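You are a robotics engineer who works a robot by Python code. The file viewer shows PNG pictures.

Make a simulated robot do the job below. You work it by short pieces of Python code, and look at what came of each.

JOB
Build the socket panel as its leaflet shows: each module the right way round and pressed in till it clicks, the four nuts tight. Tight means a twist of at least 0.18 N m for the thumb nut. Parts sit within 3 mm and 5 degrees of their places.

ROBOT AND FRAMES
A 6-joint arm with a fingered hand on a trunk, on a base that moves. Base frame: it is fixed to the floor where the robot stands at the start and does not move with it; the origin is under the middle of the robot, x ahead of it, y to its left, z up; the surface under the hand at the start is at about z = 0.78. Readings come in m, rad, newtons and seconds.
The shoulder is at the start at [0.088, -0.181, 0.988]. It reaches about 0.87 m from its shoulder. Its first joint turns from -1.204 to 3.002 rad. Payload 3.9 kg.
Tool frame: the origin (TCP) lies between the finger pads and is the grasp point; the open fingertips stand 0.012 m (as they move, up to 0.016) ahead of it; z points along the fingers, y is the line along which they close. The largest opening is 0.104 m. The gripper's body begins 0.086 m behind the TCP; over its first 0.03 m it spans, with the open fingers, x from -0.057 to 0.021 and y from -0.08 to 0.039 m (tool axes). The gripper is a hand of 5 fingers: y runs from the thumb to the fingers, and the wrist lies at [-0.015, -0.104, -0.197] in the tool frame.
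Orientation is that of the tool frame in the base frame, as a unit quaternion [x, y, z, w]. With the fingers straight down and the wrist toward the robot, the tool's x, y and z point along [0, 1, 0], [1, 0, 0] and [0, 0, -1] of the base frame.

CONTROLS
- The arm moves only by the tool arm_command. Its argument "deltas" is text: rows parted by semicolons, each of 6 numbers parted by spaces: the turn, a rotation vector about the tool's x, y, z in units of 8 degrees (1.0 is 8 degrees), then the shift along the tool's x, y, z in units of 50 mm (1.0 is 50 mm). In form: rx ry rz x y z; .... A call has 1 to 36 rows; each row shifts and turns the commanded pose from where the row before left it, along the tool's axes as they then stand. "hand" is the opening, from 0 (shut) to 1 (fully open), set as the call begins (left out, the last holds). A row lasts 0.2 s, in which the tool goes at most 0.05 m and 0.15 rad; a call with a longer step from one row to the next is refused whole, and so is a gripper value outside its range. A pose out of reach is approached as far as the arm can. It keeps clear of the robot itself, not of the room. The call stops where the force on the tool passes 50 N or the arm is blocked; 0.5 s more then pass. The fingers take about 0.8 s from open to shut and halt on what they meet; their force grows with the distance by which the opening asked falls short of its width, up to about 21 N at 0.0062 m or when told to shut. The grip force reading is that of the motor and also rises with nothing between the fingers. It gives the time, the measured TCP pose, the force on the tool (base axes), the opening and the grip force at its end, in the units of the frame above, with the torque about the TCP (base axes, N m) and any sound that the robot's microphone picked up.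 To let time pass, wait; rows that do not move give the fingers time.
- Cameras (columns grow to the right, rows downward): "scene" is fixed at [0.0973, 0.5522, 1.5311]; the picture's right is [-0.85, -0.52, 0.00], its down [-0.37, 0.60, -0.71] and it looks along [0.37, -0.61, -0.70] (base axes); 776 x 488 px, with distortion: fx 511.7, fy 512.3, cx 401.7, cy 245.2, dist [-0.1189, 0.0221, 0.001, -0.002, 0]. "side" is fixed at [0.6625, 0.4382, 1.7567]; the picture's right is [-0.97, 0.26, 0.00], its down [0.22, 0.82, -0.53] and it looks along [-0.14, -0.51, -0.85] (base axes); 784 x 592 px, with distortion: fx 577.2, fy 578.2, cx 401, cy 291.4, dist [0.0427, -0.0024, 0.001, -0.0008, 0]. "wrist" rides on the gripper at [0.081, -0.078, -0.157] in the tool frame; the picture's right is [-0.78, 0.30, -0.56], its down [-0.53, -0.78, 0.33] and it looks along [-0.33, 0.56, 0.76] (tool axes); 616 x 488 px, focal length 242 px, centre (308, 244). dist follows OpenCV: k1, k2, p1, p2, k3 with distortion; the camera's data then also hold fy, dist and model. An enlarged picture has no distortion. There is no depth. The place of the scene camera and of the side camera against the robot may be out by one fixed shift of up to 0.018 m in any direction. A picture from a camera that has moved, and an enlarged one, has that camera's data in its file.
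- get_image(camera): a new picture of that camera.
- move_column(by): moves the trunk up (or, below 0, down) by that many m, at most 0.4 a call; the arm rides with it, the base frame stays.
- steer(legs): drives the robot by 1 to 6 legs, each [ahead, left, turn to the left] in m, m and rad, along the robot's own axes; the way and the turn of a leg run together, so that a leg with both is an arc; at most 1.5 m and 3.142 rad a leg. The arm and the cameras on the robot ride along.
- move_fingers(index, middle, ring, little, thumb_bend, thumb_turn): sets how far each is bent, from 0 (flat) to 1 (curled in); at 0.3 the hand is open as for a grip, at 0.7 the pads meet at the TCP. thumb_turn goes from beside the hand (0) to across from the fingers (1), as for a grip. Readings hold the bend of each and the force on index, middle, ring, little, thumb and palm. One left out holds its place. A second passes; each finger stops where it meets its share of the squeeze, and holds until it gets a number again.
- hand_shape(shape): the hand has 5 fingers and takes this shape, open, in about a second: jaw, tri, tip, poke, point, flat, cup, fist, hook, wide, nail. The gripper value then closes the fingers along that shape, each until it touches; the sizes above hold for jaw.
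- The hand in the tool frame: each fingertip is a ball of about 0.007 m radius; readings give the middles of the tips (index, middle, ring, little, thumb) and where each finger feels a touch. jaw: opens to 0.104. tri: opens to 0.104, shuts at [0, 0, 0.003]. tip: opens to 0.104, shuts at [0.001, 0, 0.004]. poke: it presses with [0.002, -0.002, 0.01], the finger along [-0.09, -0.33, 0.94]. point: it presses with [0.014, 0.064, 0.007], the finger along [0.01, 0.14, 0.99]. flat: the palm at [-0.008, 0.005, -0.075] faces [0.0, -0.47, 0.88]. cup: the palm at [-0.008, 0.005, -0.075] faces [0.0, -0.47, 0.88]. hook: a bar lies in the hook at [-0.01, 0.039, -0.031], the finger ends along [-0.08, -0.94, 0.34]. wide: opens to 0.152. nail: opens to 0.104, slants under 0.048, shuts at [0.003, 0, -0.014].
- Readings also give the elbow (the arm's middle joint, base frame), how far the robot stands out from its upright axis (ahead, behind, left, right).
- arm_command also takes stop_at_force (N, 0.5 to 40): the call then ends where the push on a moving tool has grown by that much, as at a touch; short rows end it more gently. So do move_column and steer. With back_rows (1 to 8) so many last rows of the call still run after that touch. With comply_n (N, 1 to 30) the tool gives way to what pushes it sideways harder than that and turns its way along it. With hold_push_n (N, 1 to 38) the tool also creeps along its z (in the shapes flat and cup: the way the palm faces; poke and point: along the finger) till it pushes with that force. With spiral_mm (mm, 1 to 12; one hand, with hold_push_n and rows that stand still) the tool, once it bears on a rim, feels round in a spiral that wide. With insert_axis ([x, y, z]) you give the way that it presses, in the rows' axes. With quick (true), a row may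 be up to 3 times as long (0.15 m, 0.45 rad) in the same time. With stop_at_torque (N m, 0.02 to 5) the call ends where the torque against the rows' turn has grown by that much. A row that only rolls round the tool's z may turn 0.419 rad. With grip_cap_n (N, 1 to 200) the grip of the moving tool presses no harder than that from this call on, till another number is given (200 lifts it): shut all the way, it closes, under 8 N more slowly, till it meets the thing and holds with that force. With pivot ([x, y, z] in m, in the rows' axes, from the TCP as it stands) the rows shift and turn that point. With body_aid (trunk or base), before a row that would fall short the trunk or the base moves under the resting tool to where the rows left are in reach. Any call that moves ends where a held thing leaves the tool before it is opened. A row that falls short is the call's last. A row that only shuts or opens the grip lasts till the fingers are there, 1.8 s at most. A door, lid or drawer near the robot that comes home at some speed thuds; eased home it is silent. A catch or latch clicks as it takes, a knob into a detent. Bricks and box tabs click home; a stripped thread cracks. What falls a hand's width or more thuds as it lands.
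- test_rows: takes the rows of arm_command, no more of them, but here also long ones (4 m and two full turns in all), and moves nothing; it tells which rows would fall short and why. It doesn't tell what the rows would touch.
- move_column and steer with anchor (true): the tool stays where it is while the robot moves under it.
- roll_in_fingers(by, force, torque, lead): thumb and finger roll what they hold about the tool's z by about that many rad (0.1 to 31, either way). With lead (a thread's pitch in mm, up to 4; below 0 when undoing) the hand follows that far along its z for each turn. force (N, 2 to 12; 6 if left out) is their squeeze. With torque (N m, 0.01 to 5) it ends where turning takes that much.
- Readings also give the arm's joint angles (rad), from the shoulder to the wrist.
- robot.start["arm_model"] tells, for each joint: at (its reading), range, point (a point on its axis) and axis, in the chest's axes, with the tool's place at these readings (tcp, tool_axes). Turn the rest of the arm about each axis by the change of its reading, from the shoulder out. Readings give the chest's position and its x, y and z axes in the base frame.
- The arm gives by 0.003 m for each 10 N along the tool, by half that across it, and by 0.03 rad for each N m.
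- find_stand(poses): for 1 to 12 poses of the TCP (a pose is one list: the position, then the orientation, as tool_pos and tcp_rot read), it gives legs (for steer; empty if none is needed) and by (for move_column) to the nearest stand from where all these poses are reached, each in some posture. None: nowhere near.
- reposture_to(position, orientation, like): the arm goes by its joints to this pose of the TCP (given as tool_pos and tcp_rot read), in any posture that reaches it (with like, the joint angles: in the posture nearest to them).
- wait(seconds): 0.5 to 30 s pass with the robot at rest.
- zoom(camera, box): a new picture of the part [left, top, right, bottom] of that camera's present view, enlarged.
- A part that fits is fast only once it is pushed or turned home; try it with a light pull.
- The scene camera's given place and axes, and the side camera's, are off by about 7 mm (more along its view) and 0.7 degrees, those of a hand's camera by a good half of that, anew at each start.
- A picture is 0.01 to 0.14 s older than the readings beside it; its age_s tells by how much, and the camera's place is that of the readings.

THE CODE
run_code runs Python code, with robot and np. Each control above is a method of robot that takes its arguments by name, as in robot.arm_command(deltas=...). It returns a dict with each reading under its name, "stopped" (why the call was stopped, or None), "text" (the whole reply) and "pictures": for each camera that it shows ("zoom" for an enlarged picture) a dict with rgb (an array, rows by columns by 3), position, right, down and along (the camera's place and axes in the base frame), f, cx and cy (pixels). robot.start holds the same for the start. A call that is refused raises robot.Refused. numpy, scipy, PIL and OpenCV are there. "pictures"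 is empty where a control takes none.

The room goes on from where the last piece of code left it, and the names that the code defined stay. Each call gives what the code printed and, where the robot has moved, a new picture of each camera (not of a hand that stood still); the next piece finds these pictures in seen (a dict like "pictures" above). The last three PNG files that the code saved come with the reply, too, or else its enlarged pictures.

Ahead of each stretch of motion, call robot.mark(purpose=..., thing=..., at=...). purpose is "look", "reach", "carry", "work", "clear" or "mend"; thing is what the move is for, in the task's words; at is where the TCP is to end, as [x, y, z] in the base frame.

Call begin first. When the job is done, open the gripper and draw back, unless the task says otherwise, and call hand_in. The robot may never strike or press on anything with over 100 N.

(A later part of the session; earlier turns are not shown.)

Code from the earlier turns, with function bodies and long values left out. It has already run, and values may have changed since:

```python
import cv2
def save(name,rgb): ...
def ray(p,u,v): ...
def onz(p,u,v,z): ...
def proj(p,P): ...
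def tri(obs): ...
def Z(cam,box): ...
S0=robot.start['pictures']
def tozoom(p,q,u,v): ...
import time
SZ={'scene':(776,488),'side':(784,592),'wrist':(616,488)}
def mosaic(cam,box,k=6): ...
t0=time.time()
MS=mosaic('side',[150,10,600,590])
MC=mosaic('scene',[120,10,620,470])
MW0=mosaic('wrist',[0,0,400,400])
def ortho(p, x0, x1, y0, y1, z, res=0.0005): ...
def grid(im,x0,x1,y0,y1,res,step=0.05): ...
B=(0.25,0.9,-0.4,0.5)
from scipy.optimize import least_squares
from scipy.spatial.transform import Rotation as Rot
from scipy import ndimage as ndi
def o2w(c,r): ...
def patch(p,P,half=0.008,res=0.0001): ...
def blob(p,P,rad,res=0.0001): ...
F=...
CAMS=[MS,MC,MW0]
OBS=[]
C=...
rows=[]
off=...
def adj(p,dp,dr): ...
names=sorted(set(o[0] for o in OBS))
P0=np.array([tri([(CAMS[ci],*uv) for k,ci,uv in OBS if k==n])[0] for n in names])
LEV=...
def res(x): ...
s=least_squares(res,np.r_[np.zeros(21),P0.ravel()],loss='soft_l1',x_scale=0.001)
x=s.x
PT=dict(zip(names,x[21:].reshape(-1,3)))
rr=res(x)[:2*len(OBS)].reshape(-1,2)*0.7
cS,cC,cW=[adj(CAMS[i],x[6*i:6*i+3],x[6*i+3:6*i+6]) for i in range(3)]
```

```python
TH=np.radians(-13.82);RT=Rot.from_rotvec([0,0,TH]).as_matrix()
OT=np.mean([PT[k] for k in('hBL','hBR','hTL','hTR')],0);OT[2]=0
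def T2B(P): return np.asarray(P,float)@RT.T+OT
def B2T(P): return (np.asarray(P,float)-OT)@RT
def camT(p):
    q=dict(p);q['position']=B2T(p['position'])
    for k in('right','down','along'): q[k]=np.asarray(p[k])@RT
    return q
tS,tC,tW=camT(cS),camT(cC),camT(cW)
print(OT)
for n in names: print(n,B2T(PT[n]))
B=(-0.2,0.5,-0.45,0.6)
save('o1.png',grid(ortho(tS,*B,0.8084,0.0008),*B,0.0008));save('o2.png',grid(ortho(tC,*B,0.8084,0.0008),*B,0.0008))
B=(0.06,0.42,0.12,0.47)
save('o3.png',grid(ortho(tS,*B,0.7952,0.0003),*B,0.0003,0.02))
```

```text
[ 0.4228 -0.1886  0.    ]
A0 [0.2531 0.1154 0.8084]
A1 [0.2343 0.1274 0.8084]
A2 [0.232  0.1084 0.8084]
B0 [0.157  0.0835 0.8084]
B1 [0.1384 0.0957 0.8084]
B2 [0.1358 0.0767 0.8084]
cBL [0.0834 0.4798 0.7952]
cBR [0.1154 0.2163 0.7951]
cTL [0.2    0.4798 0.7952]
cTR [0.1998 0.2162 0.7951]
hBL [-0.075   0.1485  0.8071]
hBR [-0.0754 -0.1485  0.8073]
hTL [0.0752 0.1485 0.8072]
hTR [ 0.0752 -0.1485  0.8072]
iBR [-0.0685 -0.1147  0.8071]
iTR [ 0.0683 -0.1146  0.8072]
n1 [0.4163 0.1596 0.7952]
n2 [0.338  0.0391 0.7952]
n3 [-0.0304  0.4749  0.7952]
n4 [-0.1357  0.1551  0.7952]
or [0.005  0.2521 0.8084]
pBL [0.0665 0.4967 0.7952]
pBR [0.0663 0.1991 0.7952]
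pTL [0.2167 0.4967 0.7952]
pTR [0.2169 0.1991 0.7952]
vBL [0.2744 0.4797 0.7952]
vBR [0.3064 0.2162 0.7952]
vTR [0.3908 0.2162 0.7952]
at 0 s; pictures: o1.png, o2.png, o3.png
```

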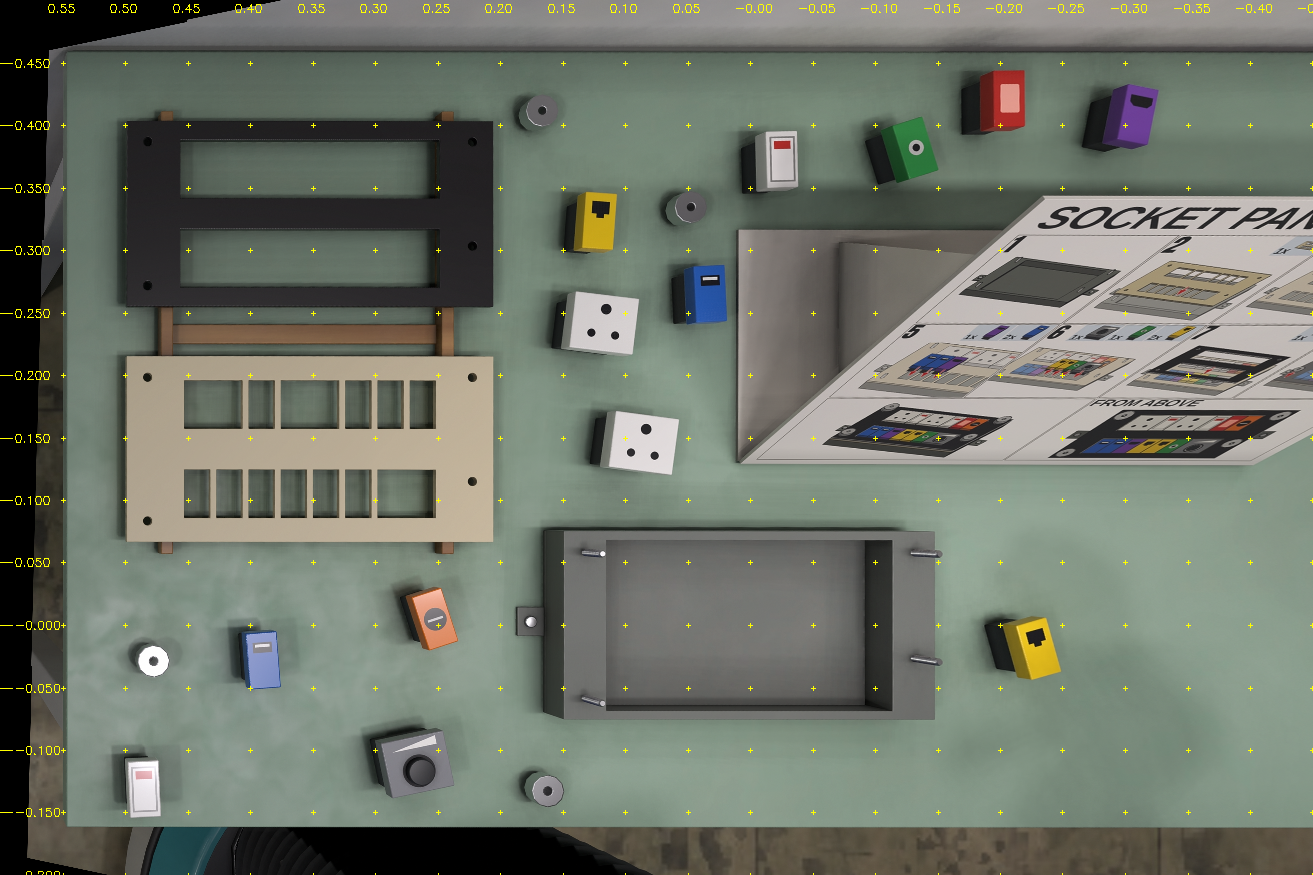

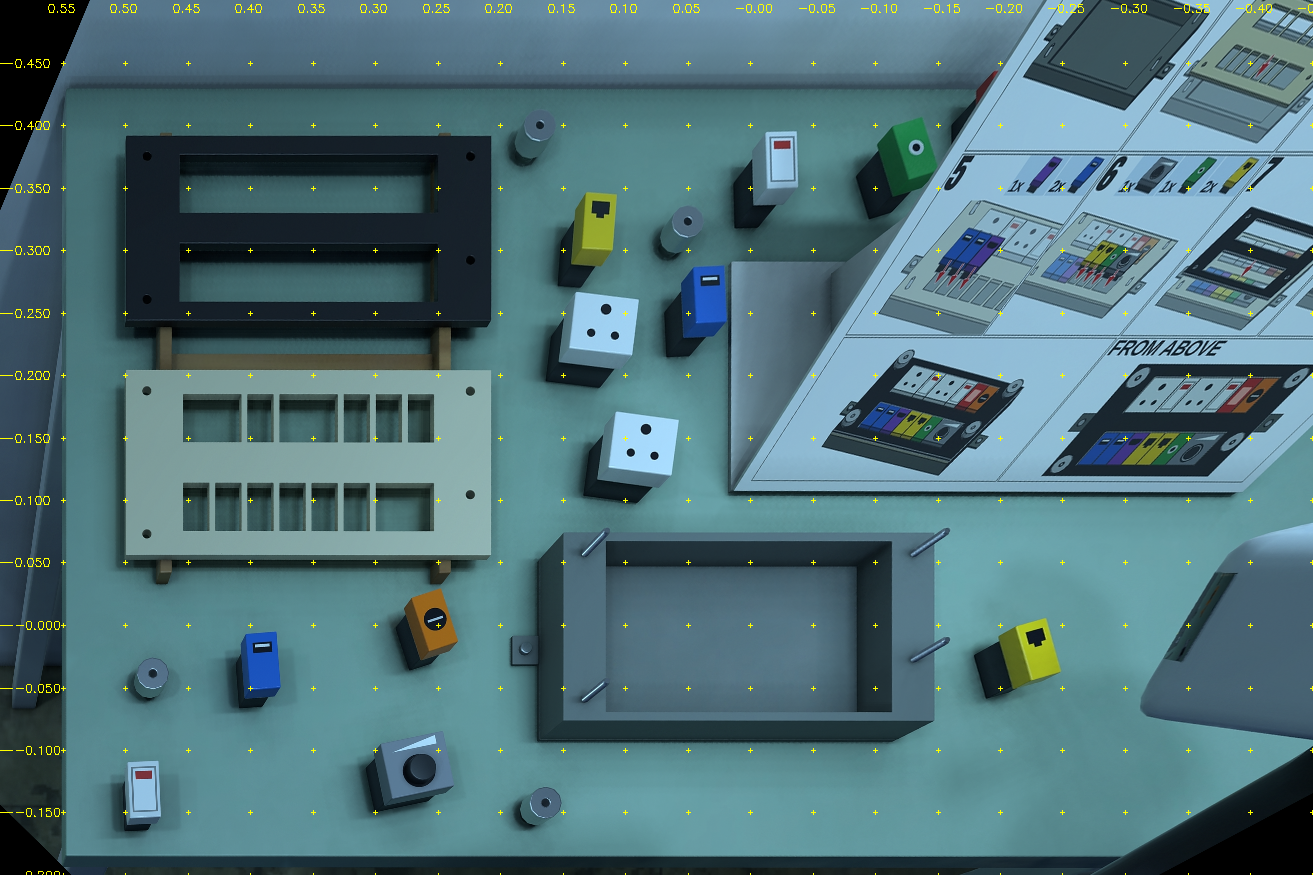

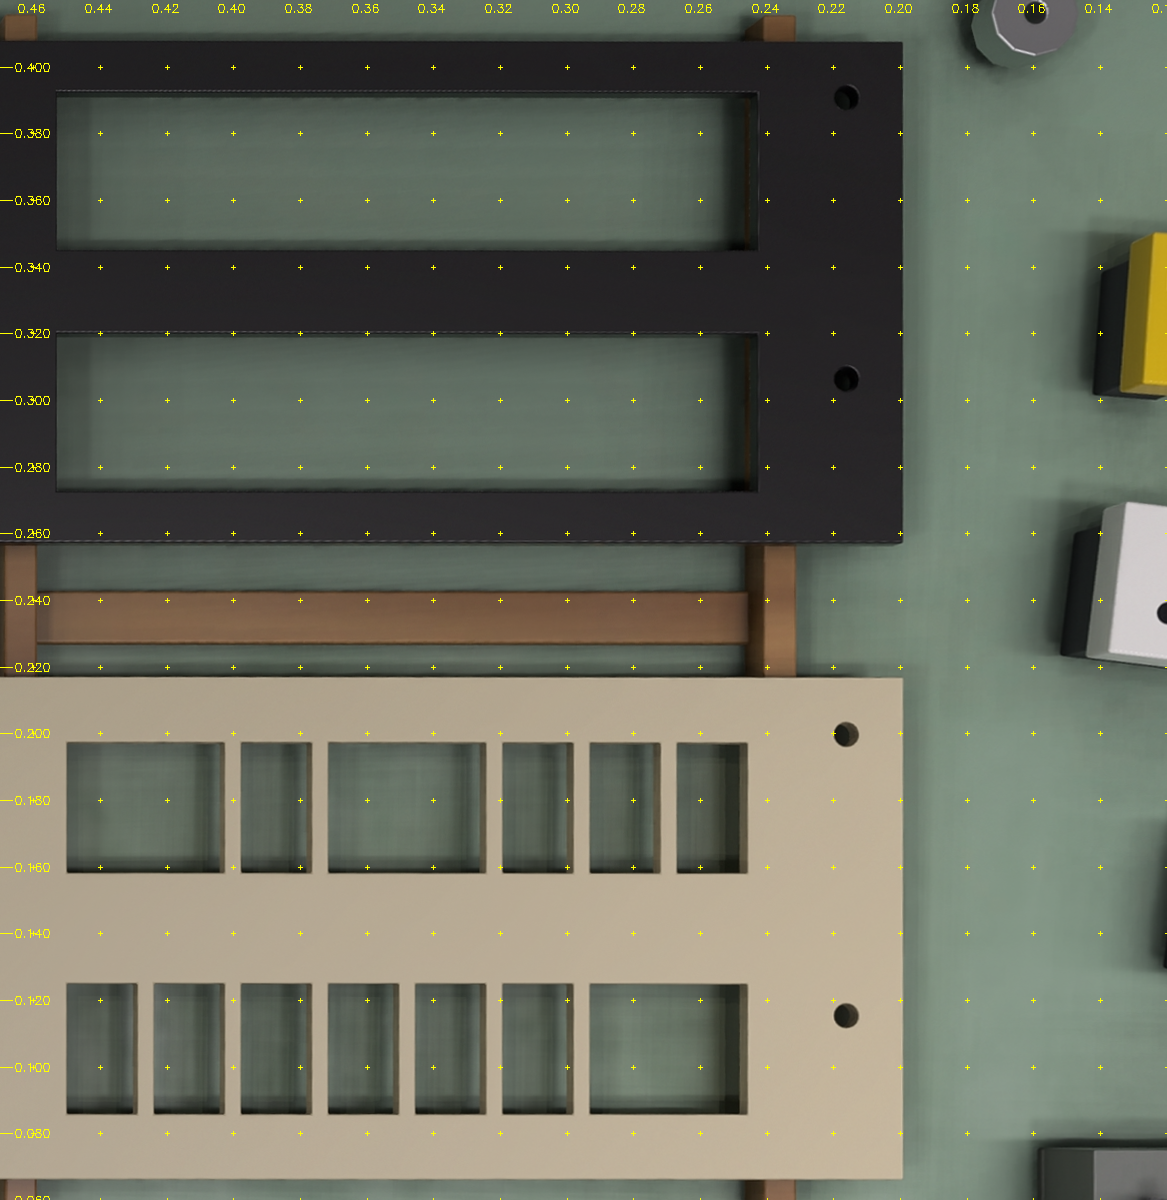

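```python
def view(p,P,half=60,k=3):
    uv=proj(p,P);M=np.float32([[k,0,k*(half-uv[0])],[0,k,k*(half-uv[1])]])
    im=cv2.warpAffine(p['rgb'],M,(2*half*k,2*half*k),flags=cv2.INTER_CUBIC)
    return np.clip(im*(125/max(im.mean(),1)),0,255).astype(np.uint8)
sS=camT(adj(S0['side'],x[0:3],x[3:6]));sC=camT(adj(S0['scene'],x[6:9],x[9:12]))
CAL={'side':(x[0:3].copy(),x[3:6].copy()),'scene':(x[6:9].copy(),x[9:12].copy())}
for nm,(a_,b_) in dict(TL=((281,178),(372,69)),TR=((299,26),(495,21)),BL=((379,268),(419,199)),BR=((379,128),(527,131)),baseL=((285,270),(366,166))).items():
    print(nm,tri([(sS,*a_),(sC,*b_)]))
# vertical sections
def vsec(p,P0,ax,h=0.04,z0=0.77,z1=0.84,res=0.0002):
    s=np.arange(-h,h,res);zs=np.arange(z1,z0,-res)
    Pp=np.array(P0,float)[None,None,:]*[1,1,0]+s[None,:,None]*np.array(ax,float)+zs[:,None,None]*np.array([0,0,1.])
    uv=proj(p,Pp).astype(np.float32);im=cv2.remap(p['rgb'],uv[...,0],uv[...,1],cv2.INTER_CUBIC)
    im=np.clip(im*(125/max(im.mean(),1)),0,255).astype(np.uint8)
    for z_ in np.arange(np.ceil(z0*200)/200,z1,0.005):
        r=int(round((z1-z_)/res));cv2.line(im,(0,r),(im.shape[1],r),(255,255,0),1) if False else None
        for c_ in range(50,im.shape[1],25): im[min(r,im.shape[0]-1),c_:c_+4]=(255,255,0)
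        cv2.putText(im,'%.3f'%z_,(0,r+4),0,0.4,(255,0,0),1)
    return im
r1=np.hstack([vsec(tC,[-0.0752,0.13,0],[0,-1,0]),vsec(tC,[0.0664,0.46,0],[0,-1,0]),vsec(tC,[0.2574,0.22,0],[0,-1,0])])
r2=np.hstack([vsec(tC,[-0.0583,0.1318,0],[0,-1,0]),vsec(tW,[0.0583,-0.1318,0],[0,-1,0]),vsec(tC,[-0.1357,0.1551,0],[0.6,-0.8,0])])
r3=np.hstack([vsec(tC,[0.2422,0.03,0],[0,-1,0]),vsec(tS,[0.265,0.044,0],[-1,0,0]),vsec(tW,[0.2422,0.03,0],[0,-1,0])])
save('v.png',np.vstack([r1,r2,r3]))
h1=Z('side',[440,0,680,180]);h2=Z('scene',[530,0,776,155])
save('h1.png',h1['rgb']);save('h2.png',h2['rgb'])
```

```text
TL (array([ 0.2829, -0.0147,  1.044 ]), [0.0013712083237740786, 0.0013712083237741586])
TR (array([ 0.2825, -0.4383,  1.0386]), [0.0006895877107439691, 0.0006895877107438917])
BL (array([ 0.1303, -0.0084,  0.7862]), [0.00031807721554237897, 0.00031807721554243313])
BR (array([ 0.1278, -0.4256,  0.7835]), [0.0024505888701868597, 0.0024505888701869824])
baseL (array([ 0.3233, -0.0187,  0.7724]), [0.00027641133094702045, 0.0002764113309469304])
at 0 s; pictures: v.png, h1.png, h2.png
```

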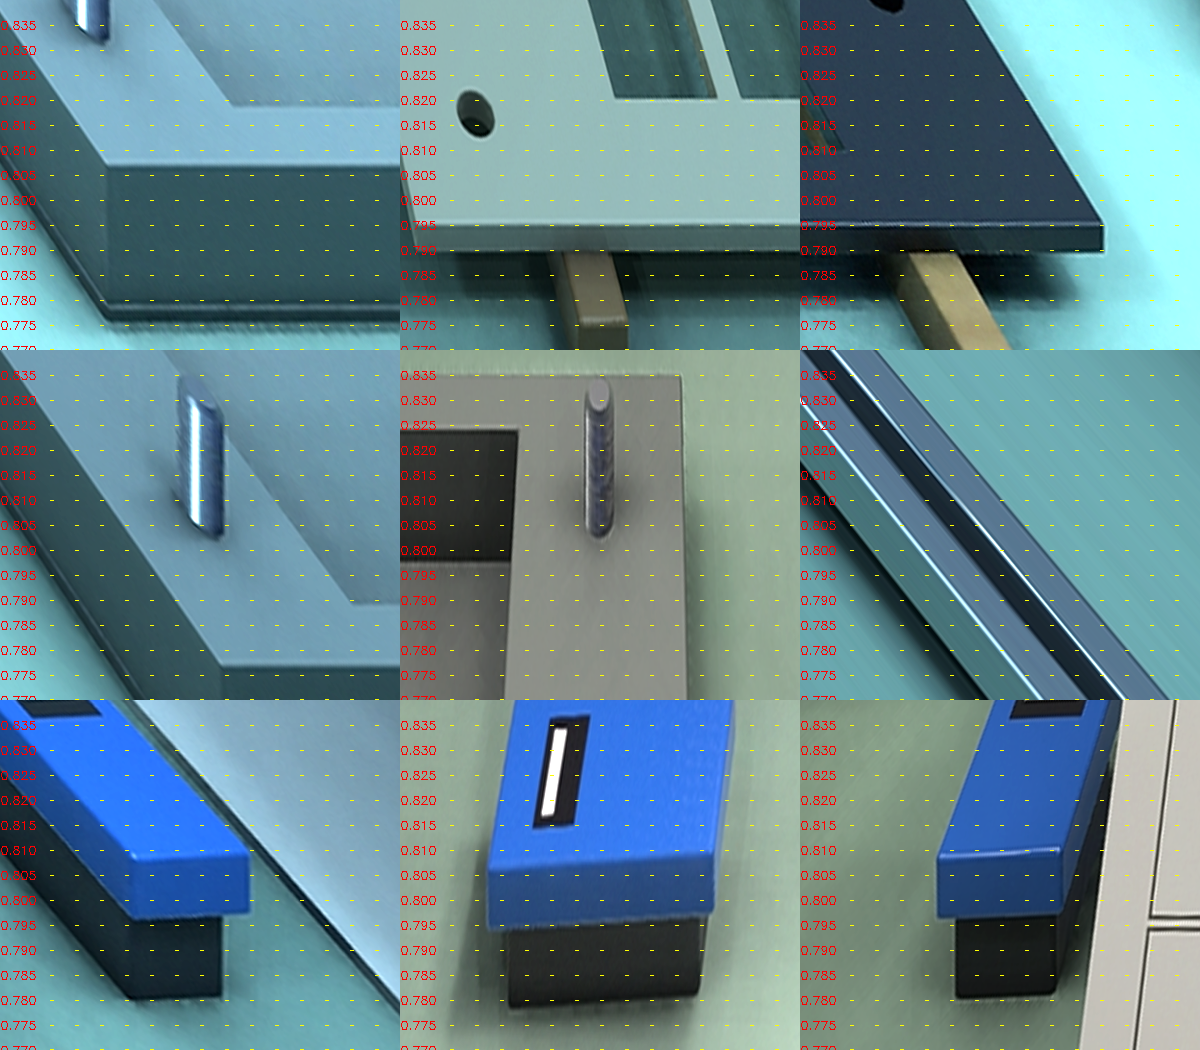

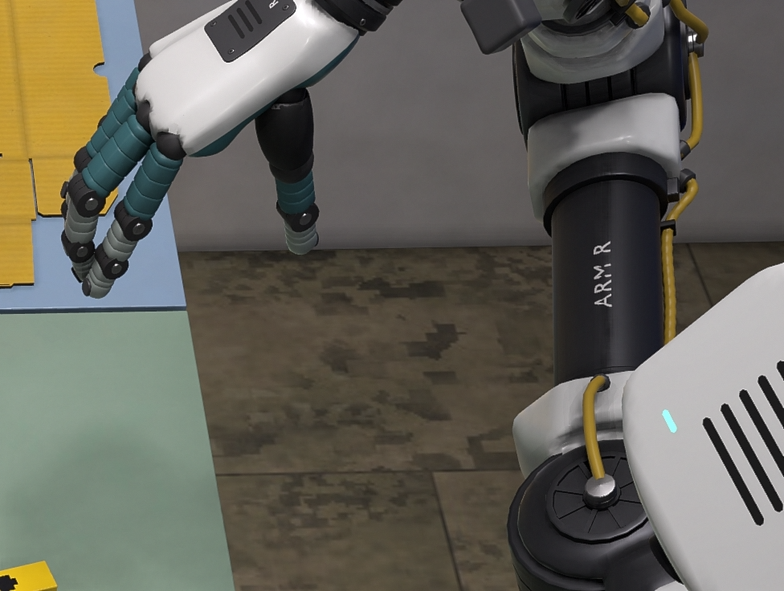

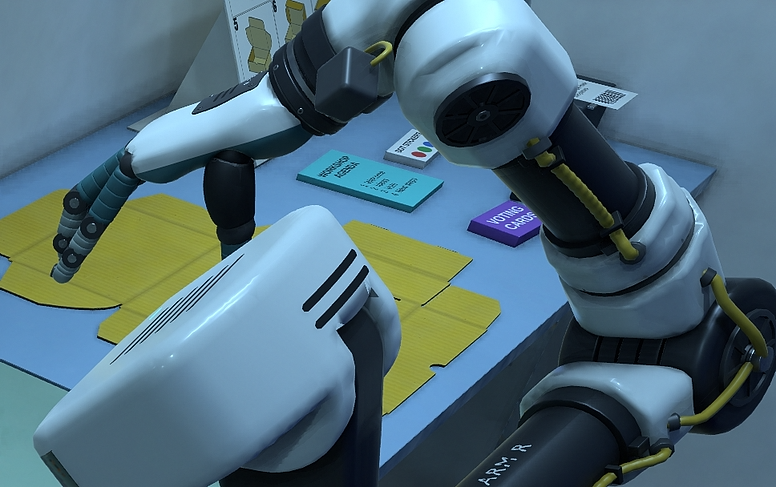

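```python
p1=Z('side',[480,200,784,560]);p2=Z('scene',[400,240,776,488]);p3=Z('side',[230,10,400,280])
for q in (p1,p2,p3): print(q['f'],q['cx'],q['cy'])
def gam(im,g=0.5): return (255*(im/255.)**g).astype(np.uint8)
save('p1.png',gam(p1['rgb']));save('p2.png',gam(p2['rgb']));save('p3.png',p3['rgb'])
def Rdown(yawT=0,tilt=0,roll=0):
    # fingers down, closing axis along table X turned by yawT; tilt about tool x, roll about tool y (deg)
    R0=np.array([[0,1,0],[1,0,0],[0,0,-1.]]).T
    return Rot.from_rotvec([0,0,TH+np.radians(yawT)]).as_matrix()@R0@Rot.from_rotvec([np.radians(tilt),0,0]).as_matrix()@Rot.from_rotvec([0,np.radians(roll),0]).as_matrix()
def pose(PT_,R): return list(map(float,T2B(PT_)))+list(map(float,Rot.from_matrix(R).as_quat()))
for nm,P in dict(housing=(0,0,.82),carrier=(.14,.348,.795),cover=(.333,.348,.795),n1=(.416,.16,.79),red=(.42,-.207,.80),purple=(.407,-.31,.8),w1=(-.13,.485,.8)).items():
    r=robot.find_stand(poses=[pose(P,Rdown())]);print(nm,r['text'])
```

```text
957.4 126.1 151.2
914.0 19.8 10.5
1277.1 581.2 616.3
housing legs: []
by: 0.1
carrier legs: [[0.0, 0.0, 0.262]]
by: 0.0
cover legs: [[0.15, 0.075, 0.0]]
by: 0.0
n1 legs: [[0.15, 0.075, 0.0]]
by: 0.0
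red legs: [[0.15, -0.075, 0.0]]
by: 0.0
purple legs: [[0.15, -0.075, 0.0]]
by: 0.0
w1 legs: [[-0.225, 0.225, 0.0], [0.0, 0.0, 0.262]]
by: 0.0
at 0 s; pictures: scene, wrist, side, p1.png, p2.png, p3.png
```

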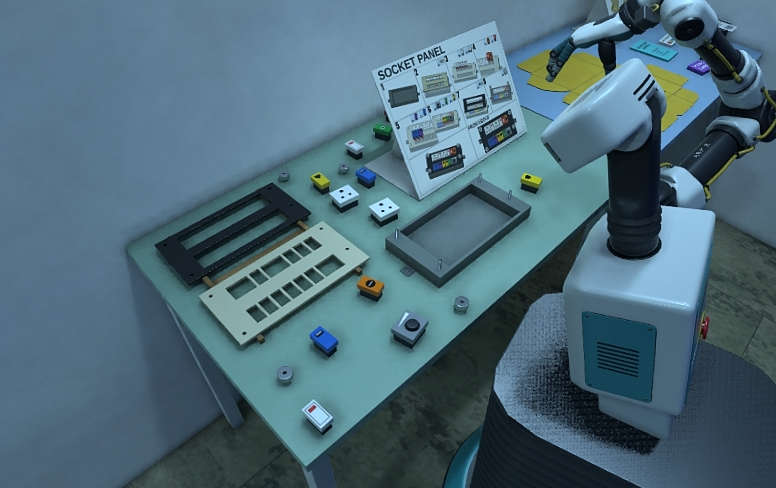

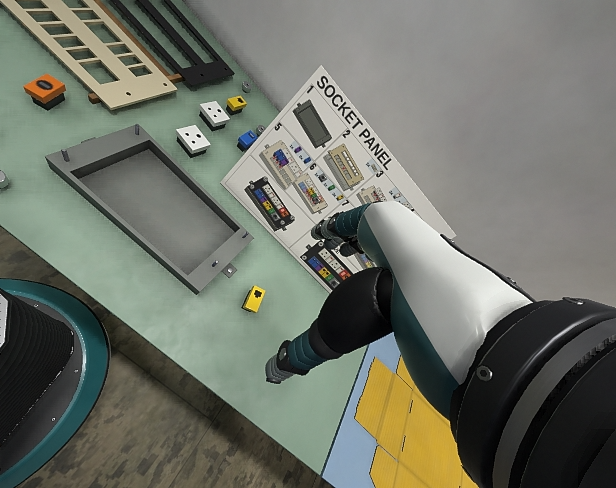

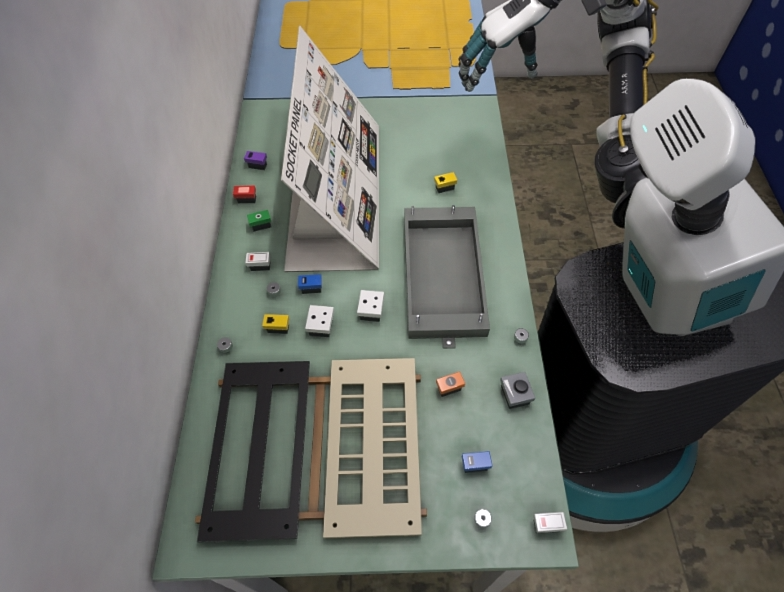

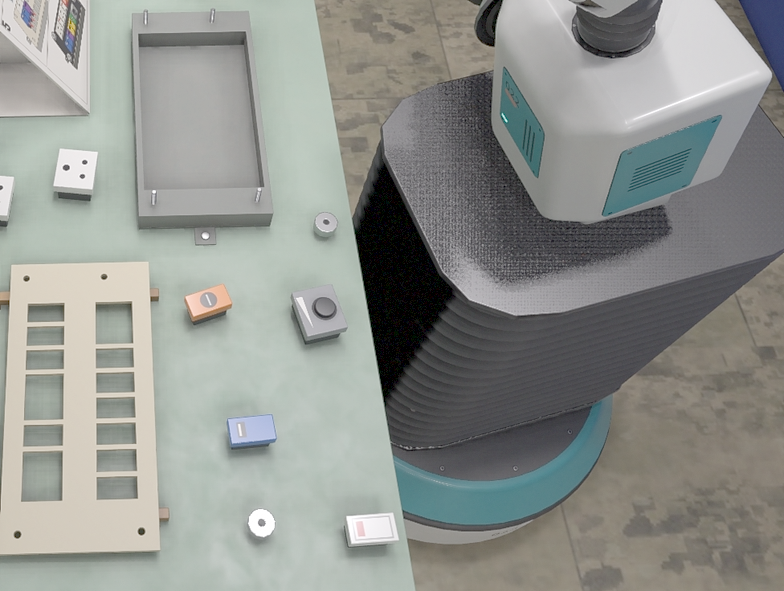

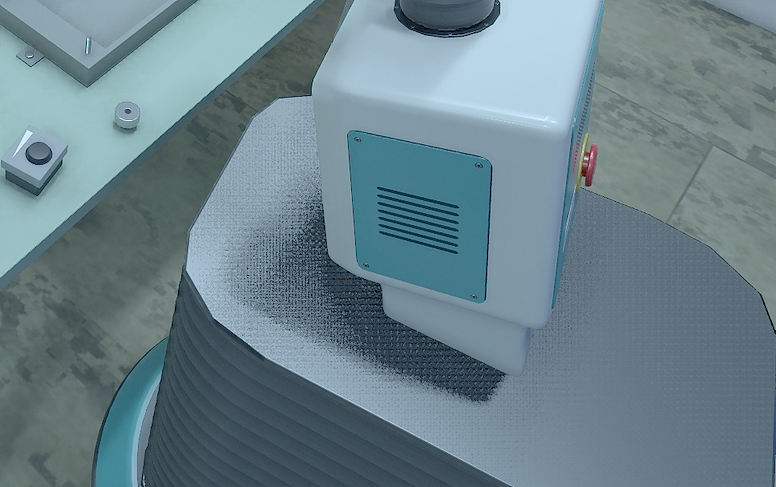

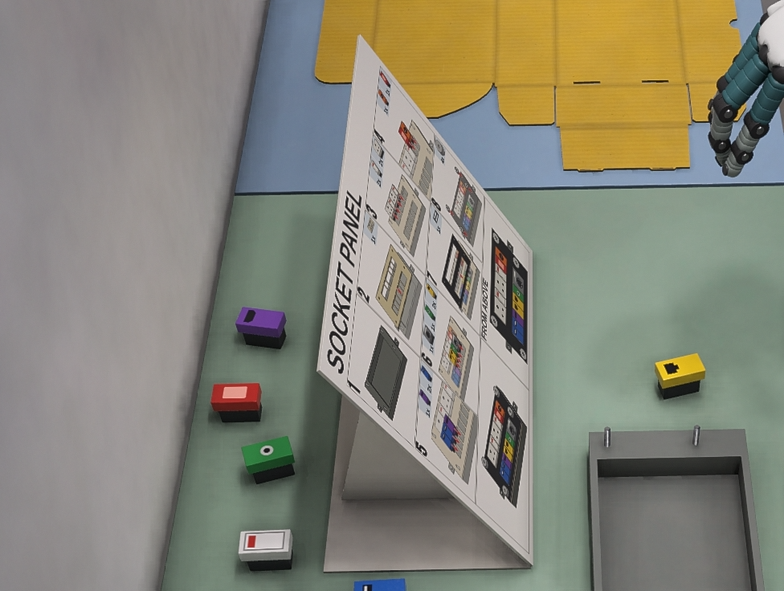

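```python
def cal(p,cam): return adj(p,*CAL[cam])
q1,q2,q3=cal(p1,'side'),cal(p2,'scene'),cal(p3,'side')
for a_,b_ in [((470,302),(189,234)),((470,302),(187,268)),((515,316),(215,320)),((515,316),(187,268)),((384,150),(253,118)),((383,125),(278,98)),((383,125),(253,118)),((555,315),(262,355)),((555,315),(215,320)),((452,285),(189,234)),((500,312),(187,268))]:
    P,e=tri([(q1,*a_),(q2,*b_)]);print(a_,b_,P,round(e[0],4),B2T(P))
print('table',[B2T(onz(cal(S0['side'],'side'),u,v,0.7795)) for u,v in [(577,566),(153,579),(497,96),(244,99)]])
print('table',[B2T(onz(cal(S0['scene'],'scene'),u,v,0.7795)) for u,v in [(306,464),(126,249)]])
print('strut',[B2T(onz(q3,u,v,0.782)) for u,v in [(342,498),(445,497),(324,571),(533,567)]])
for dz in (-0.1,0.0,0.1,0.2,0.3):
    pass
r=robot.test_rows(deltas='0 0 0 0 5 5');print(r)
r=robot.test_rows(deltas='0 0 0 0 12 5');print(r)
for nm,P,R in [('red tilt',(.42,-.207,.80),Rdown(0,-30)),('red tilt',(.42,-.207,.80),Rdown(0,30)),('far',(.55,-.207,.80),Rdown()),('far',(.7,-.207,.80),Rdown()),('red side',(.42,-.207,.80),Rdown(-90))]:
    r=robot.find_stand(poses=[pose(P,R)]);print(nm,r['text'],R@[-0.015,-0.104,-0.197])
```

```text
(470, 302) (189, 234) [0.2174 0.1204 0.8155] 0.0129 [-0.2733  0.251   0.8155]
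(470, 302) (187, 268) [0.2061 0.1185 0.7786] 0.0022 [-0.2838  0.2464  0.7786]
(515, 316) (215, 320) [0.1647 0.1465 0.773 ] 0.0003 [-0.3307  0.2637  0.773 ]
(515, 316) (187, 268) [0.1992 0.1621 0.8451] 0.0062 [-0.3009  0.2871  0.8451]
(384, 150) (253, 118) [ 0.2178 -0.0863  0.7736] 0.0029 [-0.2235  0.0503  0.7736]
(383, 125) (278, 98) [ 0.2051 -0.1201  0.7777] 0.0011 [-0.2278  0.0145  0.7777]
(383, 125) (253, 118) [ 0.2141 -0.1036  0.775 ] 0.0178 [-0.223   0.0327  0.775 ]
(555, 315) (262, 355) [0.119  0.1543 0.769 ] 0.0018 [-0.377   0.2604  0.769 ]
(555, 315) (215, 320) [0.1596 0.1774 0.8352] 0.0027 [-0.343   0.2925  0.8352]
(452, 285) (189, 234) [0.2186 0.0949 0.7881] 0.0055 [-0.266   0.2265  0.7881]
(500, 312) (187, 268) [0.2015 0.1486 0.824 ] 0.0053 [-0.2955  0.2746  0.824 ]
table [array([-0.1667,  0.5426,  0.7795]), array([0.4684, 0.5422, 0.7795]), array([-0.17  , -0.5346,  0.7795]), array([ 0.4664, -0.5385,  0.7795])]
table [array([-0.1696,  0.5409,  0.7795]), array([0.459 , 0.5437, 0.7795])]
strut [array([ 0.3119, -0.094 ,  0.782 ]), array([ 0.2136, -0.0926,  0.782 ]), array([ 0.322 , -0.0095,  0.782 ]), array([ 0.13 , -0.009,  0.782])]
{'stopped': None, 'text': "would fall short: row 1 (row 1: the arm can't take that pose from this posture; short by 0.34 m and 0.0 rad; another posture of the arm reaches the last pose; with body_aid the robot looks for a place from which the rows are in reach)\nfingertips at the last pose, as now bent (base frame): [[0.587, -0.351, 0.84], [0.588, -0.368, 0.839], [0.588, -0.385, 0.843], [0.586, -0.4, 0.862], [0.47, -0.357, 0.841]]", 'would fall short': "row 1 (row 1: the arm can't take that pose from this posture; short by 0.34 m and 0.0 rad; another posture of the arm reaches the last pose; with body_aid the robot looks for a place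 from which the rows are in reach)", 'fingertips at the last pose, as now bent (base frame)': [[0.587, -0.351, 0.84], [0.588, -0.368, 0.839], [0.588, -0.385, 0.843], [0.586, -0.4, 0.862], [0.47, -0.357, 0.841]], 'pictures': {}}
{'stopped': None, 'text': 'would fall short: row 1 (row 1: joint 2 at its end (1 is at the shoulder); short by 0.35 m and 0.0 rad; no clear posture reaches the last pose from here; it does with the base 0.2 m ahead and 0.0 to the left; with body_aid the robot looks for a place from which the rows are in reach)\nfingertips at the last pose, as now bent (base frame): [[0.937, -0.351, 0.84], [0.938, -0.368, 0.839], [0.938, -0.385, 0.843], [0.936, -0.4, 0.862], [0.82, -0.357, 0.841]]', 'would fall short': 'row 1 (row 1: joint 2 at its end (1 is at the shoulder); short by 0.35 m and 0.0 rad; no clear posture reaches the last pose from here; it does with the base 0.2 m ahead and 0.0 to the left; with body_aid the robot looks for a place from which the rows are in reach)', 'fingertips at the last pose, as now bent (base frame)': [[0.937, -0.351, 0.84], [0.938, -0.368, 0.839], [0.938, -0.385, 0.843], [0.936, -0.4, 0.862], [0.82, -0.357, 0.841]], 'pictures': {}}
red tilt legs: [[0.075, 0.0, 0.0]]
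by: 0.0 [-0.1867  0.0305  0.1186]
red tilt legs: [[0.15, -0.15, 0.0], [0.0, 0.0, 0.262]]
by: 0.0 [ 0.0046 -0.0166  0.2226]
far legs: [[0.15, -0.15, 0.0], [0.0, 0.0, 0.262]]
by: 0.0 [-0.1046  0.0103  0.197 ]
far legs: None
by: None [-0.1046  0.0103  0.197 ]
red side legs: [[0.15, -0.15, 0.0], [0.0, 0.0, 0.262]]
by: 0.0 [0.0103 0.1046 0.197 ]
at 0 s; pictures: scene, wrist, side
```

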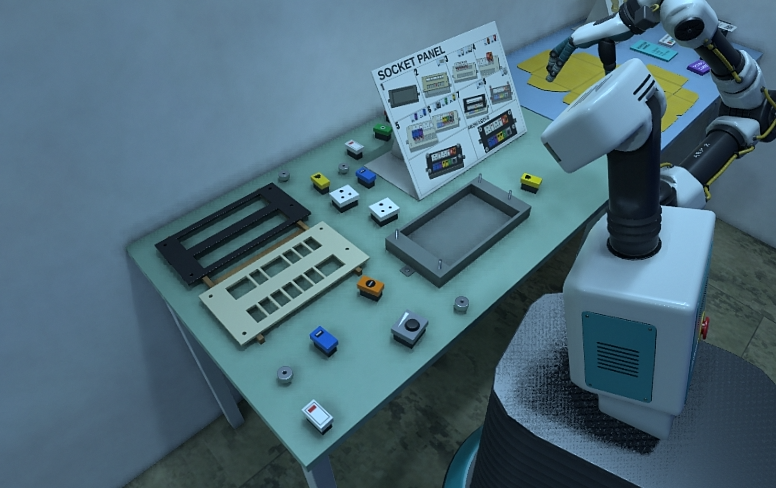

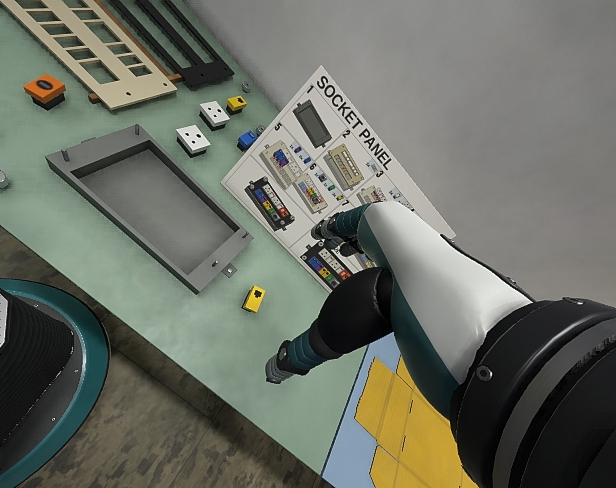

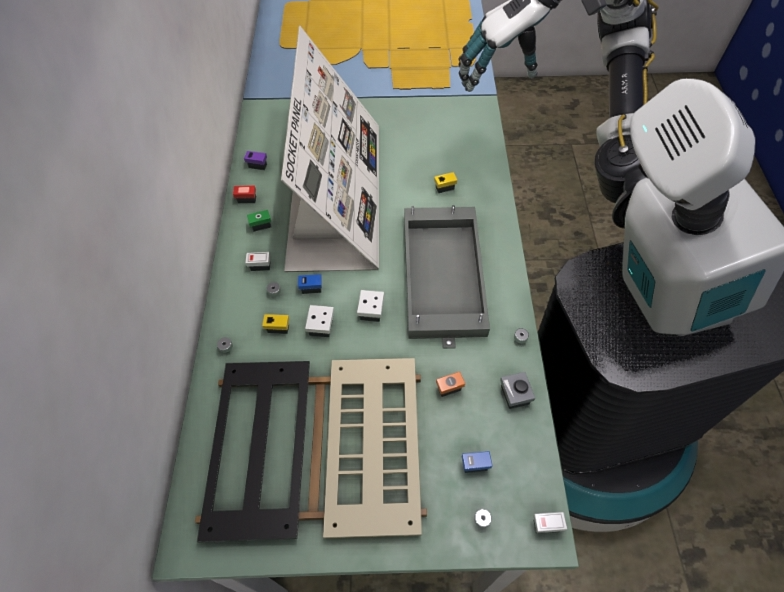

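```python
AM=robot.start['arm_model'];AT=np.array(AM['at']);AX=np.array(AM['axis'],float);APt=np.array(AM['point']);RNG=np.array(AM['range'])
JI=[0,1,3,4,5,6]
for i in JI: AX[i]/=np.linalg.norm(AX[i])
TA=np.array(AM['tool_axes']).T;U,_,Vt=np.linalg.svd(TA);TA=U@Vt;TCP0=np.array(AM['tcp'])
def rod(a,t):
    K=np.array([[0,-a[2],a[1]],[a[2],0,-a[0]],[-a[1],a[0],0]]);return np.eye(3)+np.sin(t)*K+(1-np.cos(t))*K@K
def fk(q,ch):
    R=ch[1].copy();t=ch[0].copy();pts=[];axs=[]
    for n,i in enumerate(JI):
        pts.append(R@APt[i]+t);axs.append(R@AX[i])
        Ri=rod(AX[i],q[n]-AT[i]);t=t+R@(APt[i]-Ri@APt[i]);R=R@Ri
    return R@TCP0+t,R@TA,np.array(pts),np.array(axs)
def chest_of(r):
    A=np.array(r['chest axes']).T;U,_,Vt=np.linalg.svd(A);return np.array(r['chest position'],float),U@Vt
def q_of(r): return np.array(r['joint angles'])[JI]
LO=RNG[JI,0];HI=RNG[JI,1]
def logR(R):
    c=np.clip((np.trace(R)-1)/2,-1,1);a=np.arccos(c);v=np.array([R[2,1]-R[1,2],R[0,2]-R[2,0],R[1,0]-R[0,1]])
    return v*0.5 if a<1e-6 else (Rot.from_matrix(R).as_rotvec() if a>3.0 else v*a/(2*np.sin(a)))
def ik(P,R,ch,q0,it=60,lim=True):
    q=np.array(q0,float)
    for k in range(it):
        p,Rt,pts,axs=fk(q,ch);e=np.r_[P-p,0.25*logR(R@Rt.T)]
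        if np.linalg.norm(e)<2e-5: break
        J=np.vstack([np.cross(axs,p-pts).T,0.25*axs.T])
        dq=J.T@np.linalg.solve(J@J.T+1e-5*np.eye(6)+0.02*(e@e)*np.eye(6),e);m=np.abs(dq).max()
        q=q+dq*min(1,0.4/m)
        if lim: q=np.clip(q,LO,HI)
    return q,np.linalg.norm(e)
ch0=chest_of(robot.start);q0=q_of(robot.start)
p,R,pts,axs=fk(q0,ch0);print(p,pts)
g1=cal(Z('scene',[530,0,776,220]),'scene');g2=cal(Z('side',[440,0,784,260]),'side')
def drawS(g,S):
    im=gam(g['rgb'],0.7).copy()
    for c,r_ in S:
        uv=proj(g,c);d=(c-g['position'])@g['along'];cv2.circle(im,(int(uv[0]),int(uv[1])),int(g['f']*r_/d),(255,0,0),1)
    return im
def body(q,ch,yo=0.035):
    p,R,pts,axs=fk(q,ch);sh,el,wr,j7=pts[1],pts[2],pts[4],pts[5];S=[]
    for t in np.linspace(0,1,8): S.append((sh+(el-sh)*t,0.058 if t in(0,1) else 0.048))
    for t in np.linspace(0.12,0.88,8): S.append((el+(wr-el)*t,0.048 if t<0.45 else 0.04))
    S.append((wr,0.052));S.append(((wr+j7)/2,0.045));S.append((j7,0.038))
    for c,r_ in [((-.015,-.05,-.125),.034),((0,-.025,-.105),.025),((-.033,-.025,-.105),.025),((0.003,0,-.09),.021),((-.037,0,-.09),.021),((-.017,0,-.09),.021),((0.006,.022,-.075),.018),((-.04,.022,-.07),.018),((-.017,.022,-.075),.018),
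        ((0.081,-.085,-.166),.032),((0.045,-.08,-.16),.02),((0,-.035,-.07),.02),((0,-.5*(.04+yo),-.04),.014),((0,-yo,-.018),.011),((0,-yo,.003),.008),
        ((.006,.5*(.04+yo)+.005,-.045),.012),((.006,yo+.005,-.02),.011),((.006,yo,.003),.008),((-.011,yo,.003),.008),((-.043,yo+.005,-.025),.012),((-.043,.04,-.05),.012)]:
        S.append((p+R@np.array(c),r_))
    return S
S=body(q0,ch0,0.059)
save('g1.png',drawS(g1,S));save('g2.png',drawS(g2,S))
```

```text
[ 0.2792 -0.3548  1.0922] [[ 0.0886 -0.1116  0.988 ]
 [ 0.0886 -0.1813  0.988 ]
 [-0.0266 -0.481   1.0738]
 [ 0.0281 -0.4433  1.1505]
 [ 0.1748 -0.3694  1.2895]
 [ 0.2079 -0.3695  1.2456]]
at 0 s; pictures: g1.png, g2.png
```

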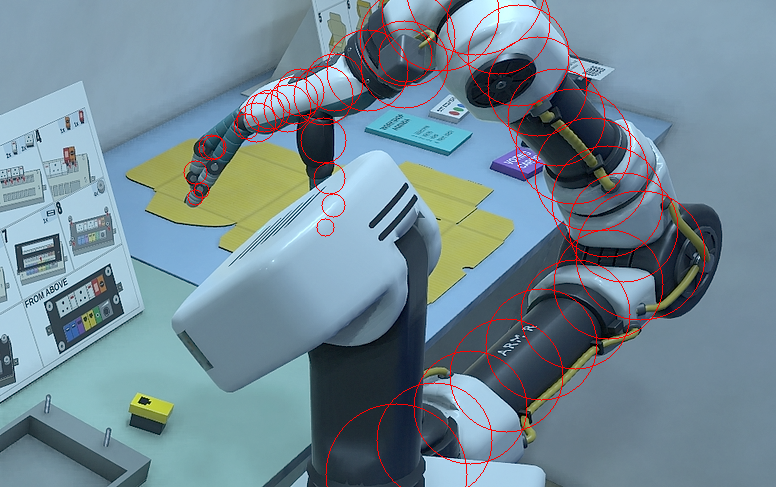

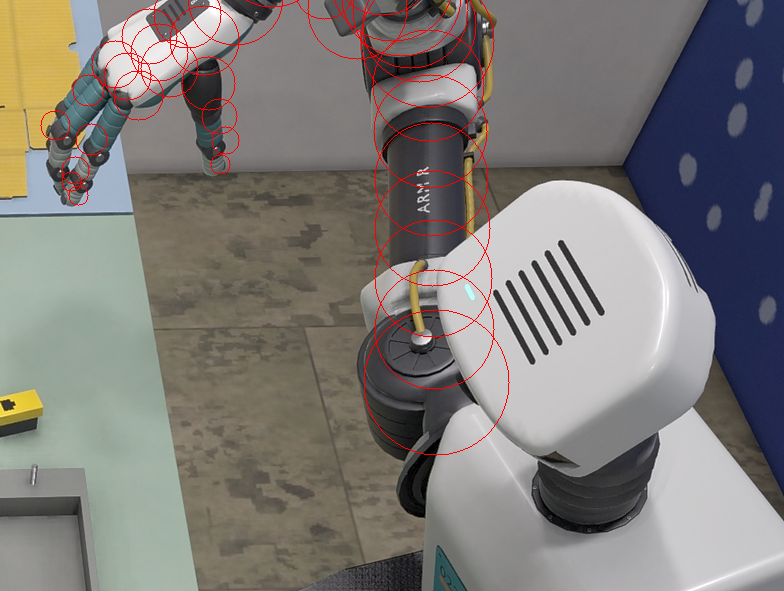

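```python
HANDS=[((-.015,-.05,-.125),.034),((0,-.025,-.105),.025),((-.033,-.025,-.105),.025),((0.003,0,-.09),.021),((-.037,0,-.09),.021),((-.017,0,-.09),.021),((0.006,.022,-.075),.018),((-.04,.022,-.07),.018),((-.017,.022,-.075),.018),
        ((0.081,-.085,-.166),.032),((0.045,-.08,-.16),.02),((0,-.035,-.07),.02),((0,-.037,-.04),.014),((.006,.042,-.045),.012),((-.043,.04,-.05),.012)]
HC=np.array([h[0] for h in HANDS]);HR=np.array([h[1] for h in HANDS])
def body(q,ch,yo=0.035):
    p,R,pts,axs=fk(q,ch);sh,el,j5,w6,j7=pts[1],pts[2],pts[3],pts[4],pts[5]
    w5=j5+axs[3]*((w6-j5)@axs[3]);f0=j5+axs[3]*((el-j5)@axs[3])
    C=[sh+(el-sh)*t for t in np.linspace(0,1,7)];Rr=[.06,.055,.048,.048,.05,.055,.055]
    C+=[el+axs[2]*.035,el-axs[2]*.035];Rr+=[.05,.05]
    C+=[f0+(w5-f0)*t for t in np.linspace(0.15,1,8)];Rr+=[.048,.048,.044,.036,.036,.04,.048,.052]
    C+=[w5-axs[4]*.015,w6,(w6+j7)/2,j7];Rr+=[.045,.048,.043,.038]
    C=np.vstack([C,HC@R.T+p]);Rr=np.r_[Rr,HR]
    return C,Rr,p,R
C_,R_,_,_=body(q0,ch0);S=list(zip(C_,R_))
save('g1.png',drawS(g1,S))
t3=camT(q3)
for uv in [(341,405),(342,450)]:
    o,d=ray(t3,*uv);print(o+d*(-0.093-o[1])/d[1])
g3=cal(Z('scene',[350,95,440,205]),'scene');save('g3.png',gam(g3['rgb'],0.7))
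g4=cal(Z('side',[200,150,340,290]),'side');save('g4.png',gam(g4['rgb'],0.7))
```

```text
[ 0.2918 -0.093   0.9132]
[ 0.3005 -0.093   0.8533]
at 0 s; pictures: g1.png, g3.png, g4.png
```

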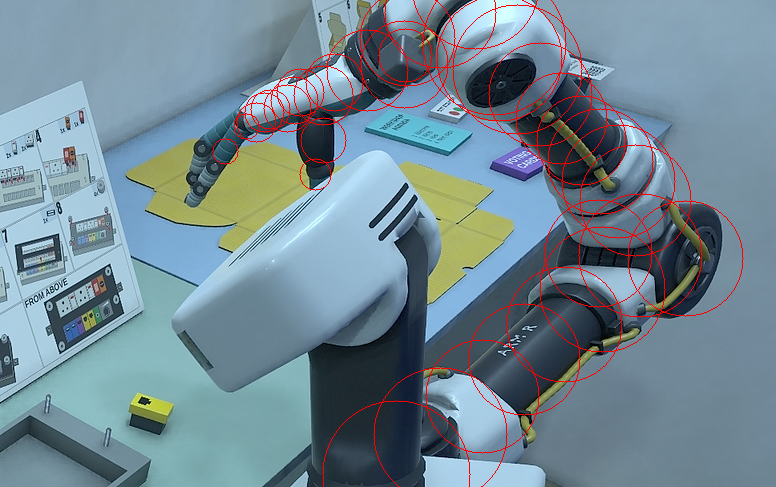

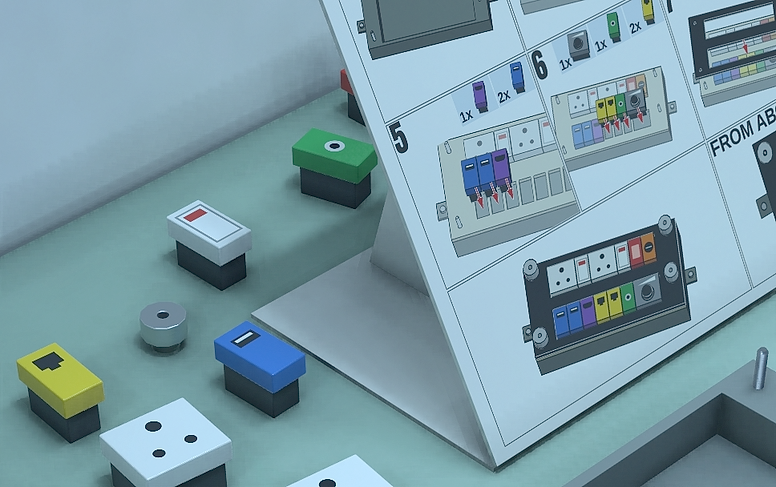

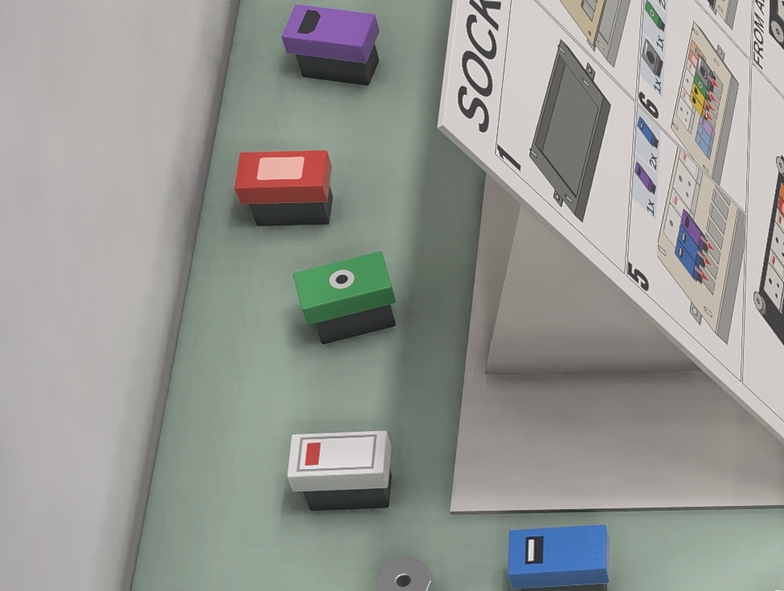

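```python
def samp(p,P):
    uv=proj(p,P).astype(np.float32)
    sh=uv.shape[:-1];uv=uv.reshape(-1,2);n=len(uv);m=int(np.ceil(n/1000))*1000
    uv=np.vstack([uv,np.zeros((m-n,2),np.float32)]).reshape(-1,1000,2)
    return cv2.remap(p['rgb'],uv[...,0],uv[...,1],cv2.INTER_CUBIC).reshape(-1,3)[:n].reshape(*sh,3).astype(np.float32)
def edge_off(p,A,Bp,n,rng=0.0025,step=0.00005,m=25):
    # offset along n of the strongest colour edge near the segment A-B, in two halves
    s=np.arange(-rng,rng+1e-9,step);t=np.linspace(0,1,2*m)
    P=A[None,None]+t[:,None,None]*(Bp-A)+s[None,:,None]*n
    I=samp(p,P);out=[]
    for h in (I[:m],I[m:]):
        g=np.linalg.norm(ndi.gaussian_filter1d(h.mean(0),2.5,axis=0,order=1),axis=1);i=np.argmax(g[3:-3])+3
        w=np.clip(g-0.6*g[i],0,None)*(np.abs(s-s[i])<0.0005);out.append(((w*s).sum()/max(w.sum(),1e-9),g[i]))
    return out
def fit_rect(p,c,yaw,L,W,z,its=4):
    c=np.array(c[:2],float);yaw=np.radians(yaw)
    for it in range(its):
        u=np.array([np.cos(yaw),np.sin(yaw),0]);v=np.array([-u[1],u[0],0]);C0=np.r_[c,z];rng=0.003 if it==0 else 0.0012
        o=[]
        for n,t,a,b in ((u,v,L/2,W/2),(-u,-v,L/2,W/2),(v,-u,W/2,L/2),(-v,u,W/2,L/2)):
            e=edge_off(p,C0+n*a-t*b*.85,C0+n*a+t*b*.85,n,rng);o.append((e[0][0],e[1][0],b*.85))
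        o=np.array(o);mo=o[:,:2].mean(1)
        c+=(u*(mo[0]-mo[1])/2+v*(mo[2]-mo[3])/2)[:2];L+=mo[0]+mo[1];W+=mo[2]+mo[3]
        yaw-=np.sum((o[:,1]-o[:,0])*o[:,2])/np.sum(o[:,2]**2)
    return c,np.degrees(yaw),L,W
def px(c,r): return (0.5-r*0.0008,0.6-c*0.0008)
MOD0=dict(sockA=(px(604,323),-6,1),sockB=(px(642,442),-7,1),sw1=(px(144,789),1,0),sw2=(px(781,160),1,0),red=(px(1009,99),1,0),orange=(px(435,619),19,0),blue1=(px(710,294),2,0),blue2=(px(262,660),4,0),purple=(px(1138,117),-12,0),yel1=(px(599,221),-3,0),yel2=(px(1038,649),16,0),green=(px(916,147),17,0),dim=(px(417,762),12,1))
MOD={};ims=[]
for k,(c,yw,big) in MOD0.items():
    a=fit_rect(tS,c,yw,0.0455,0.051 if big else 0.025,0.8084);MOD[k]=a
    print(k,a[0],np.round(a[1],1),np.round(a[2:],4),end=' | ')
    if k not in('red','purple'):
        b=fit_rect(tC,a[0],a[1],a[2],a[3],0.8084);print(b[0],np.round(b[1],1),np.round(b[2:],4),end='')
    print()
    im=patch(tS,np.r_[a[0],0.8084],0.04,0.0004)[:200,:200].copy()
    u=np.array([np.cos(np.radians(a[1])),np.sin(np.radians(a[1]))]);v=np.array([-u[1],u[0]])
    for sx,sy in((1,1),(1,-1),(-1,1),(-1,-1)):
        d=u*sx*a[2]/2+v*sy*a[3]/2;cv2.drawMarker(im,(int(round(100-d[1]/.0004)),int(round(100-d[0]/.0004))),(0,255,255),0,7)
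    ims.append(im)
ims.append(np.zeros_like(ims[0]));save('m.png',np.vstack([np.hstack(ims[:7]),np.hstack(ims[7:])]))
```

```text
sockA [0.2414 0.117 ] -5.1 [0.046  0.0508] | [0.2415 0.1172] -6.8 [0.0452 0.0508]
sockB [0.1461 0.0853] -7.5 [0.0449 0.0508] | [0.1455 0.0855] -7.4 [0.0451 0.0509]
sw1 [-0.1313  0.4861] 3.6 [0.044  0.0266] | [-0.1312  0.4864] -4.0 [0.0451 0.0254]
sw2 [ 0.373  -0.0248] 3.8 [0.0449 0.0239] | [ 0.3725 -0.0242] 5.3 [0.0452 0.0202]
red [ 0.4206 -0.207 ] 1.7 [0.0468 0.0249] | 
orange [0.0047 0.2521] 18.1 [0.0441 0.0235] | [0.0046 0.2525] 18.2 [0.0449 0.0248]
blue1 [0.2655 0.0321] 2.8 [0.0449 0.0247] | [0.2649 0.0322] 2.7 [0.0449 0.025 ]
blue2 [-0.028  0.39 ] 4.8 [0.0435 0.024 ] | [-0.0279  0.3898] 4.0 [0.0444 0.0246]
purple [ 0.4088 -0.31  ] -11.2 [0.0448 0.0247] | 
yel1 [0.3229 0.1209] -2.8 [0.0464 0.0247] | [0.3234 0.1209] -3.8 [0.0448 0.0248]
yel2 [-0.0186 -0.2306] 15.9 [0.0448 0.0248] | [-0.0189 -0.2304] 16.1 [0.0449 0.025 ]
green [ 0.3821 -0.1321] 17.4 [0.0451 0.0247] | [ 0.3817 -0.132 ] 17.6 [0.0448 0.0251]
dim [-0.1104  0.2666] 8.9 [0.0462 0.05  ] | [-0.1115  0.2664] 11.9 [0.0449 0.0507]
at 0 s; pictures: m.png
```

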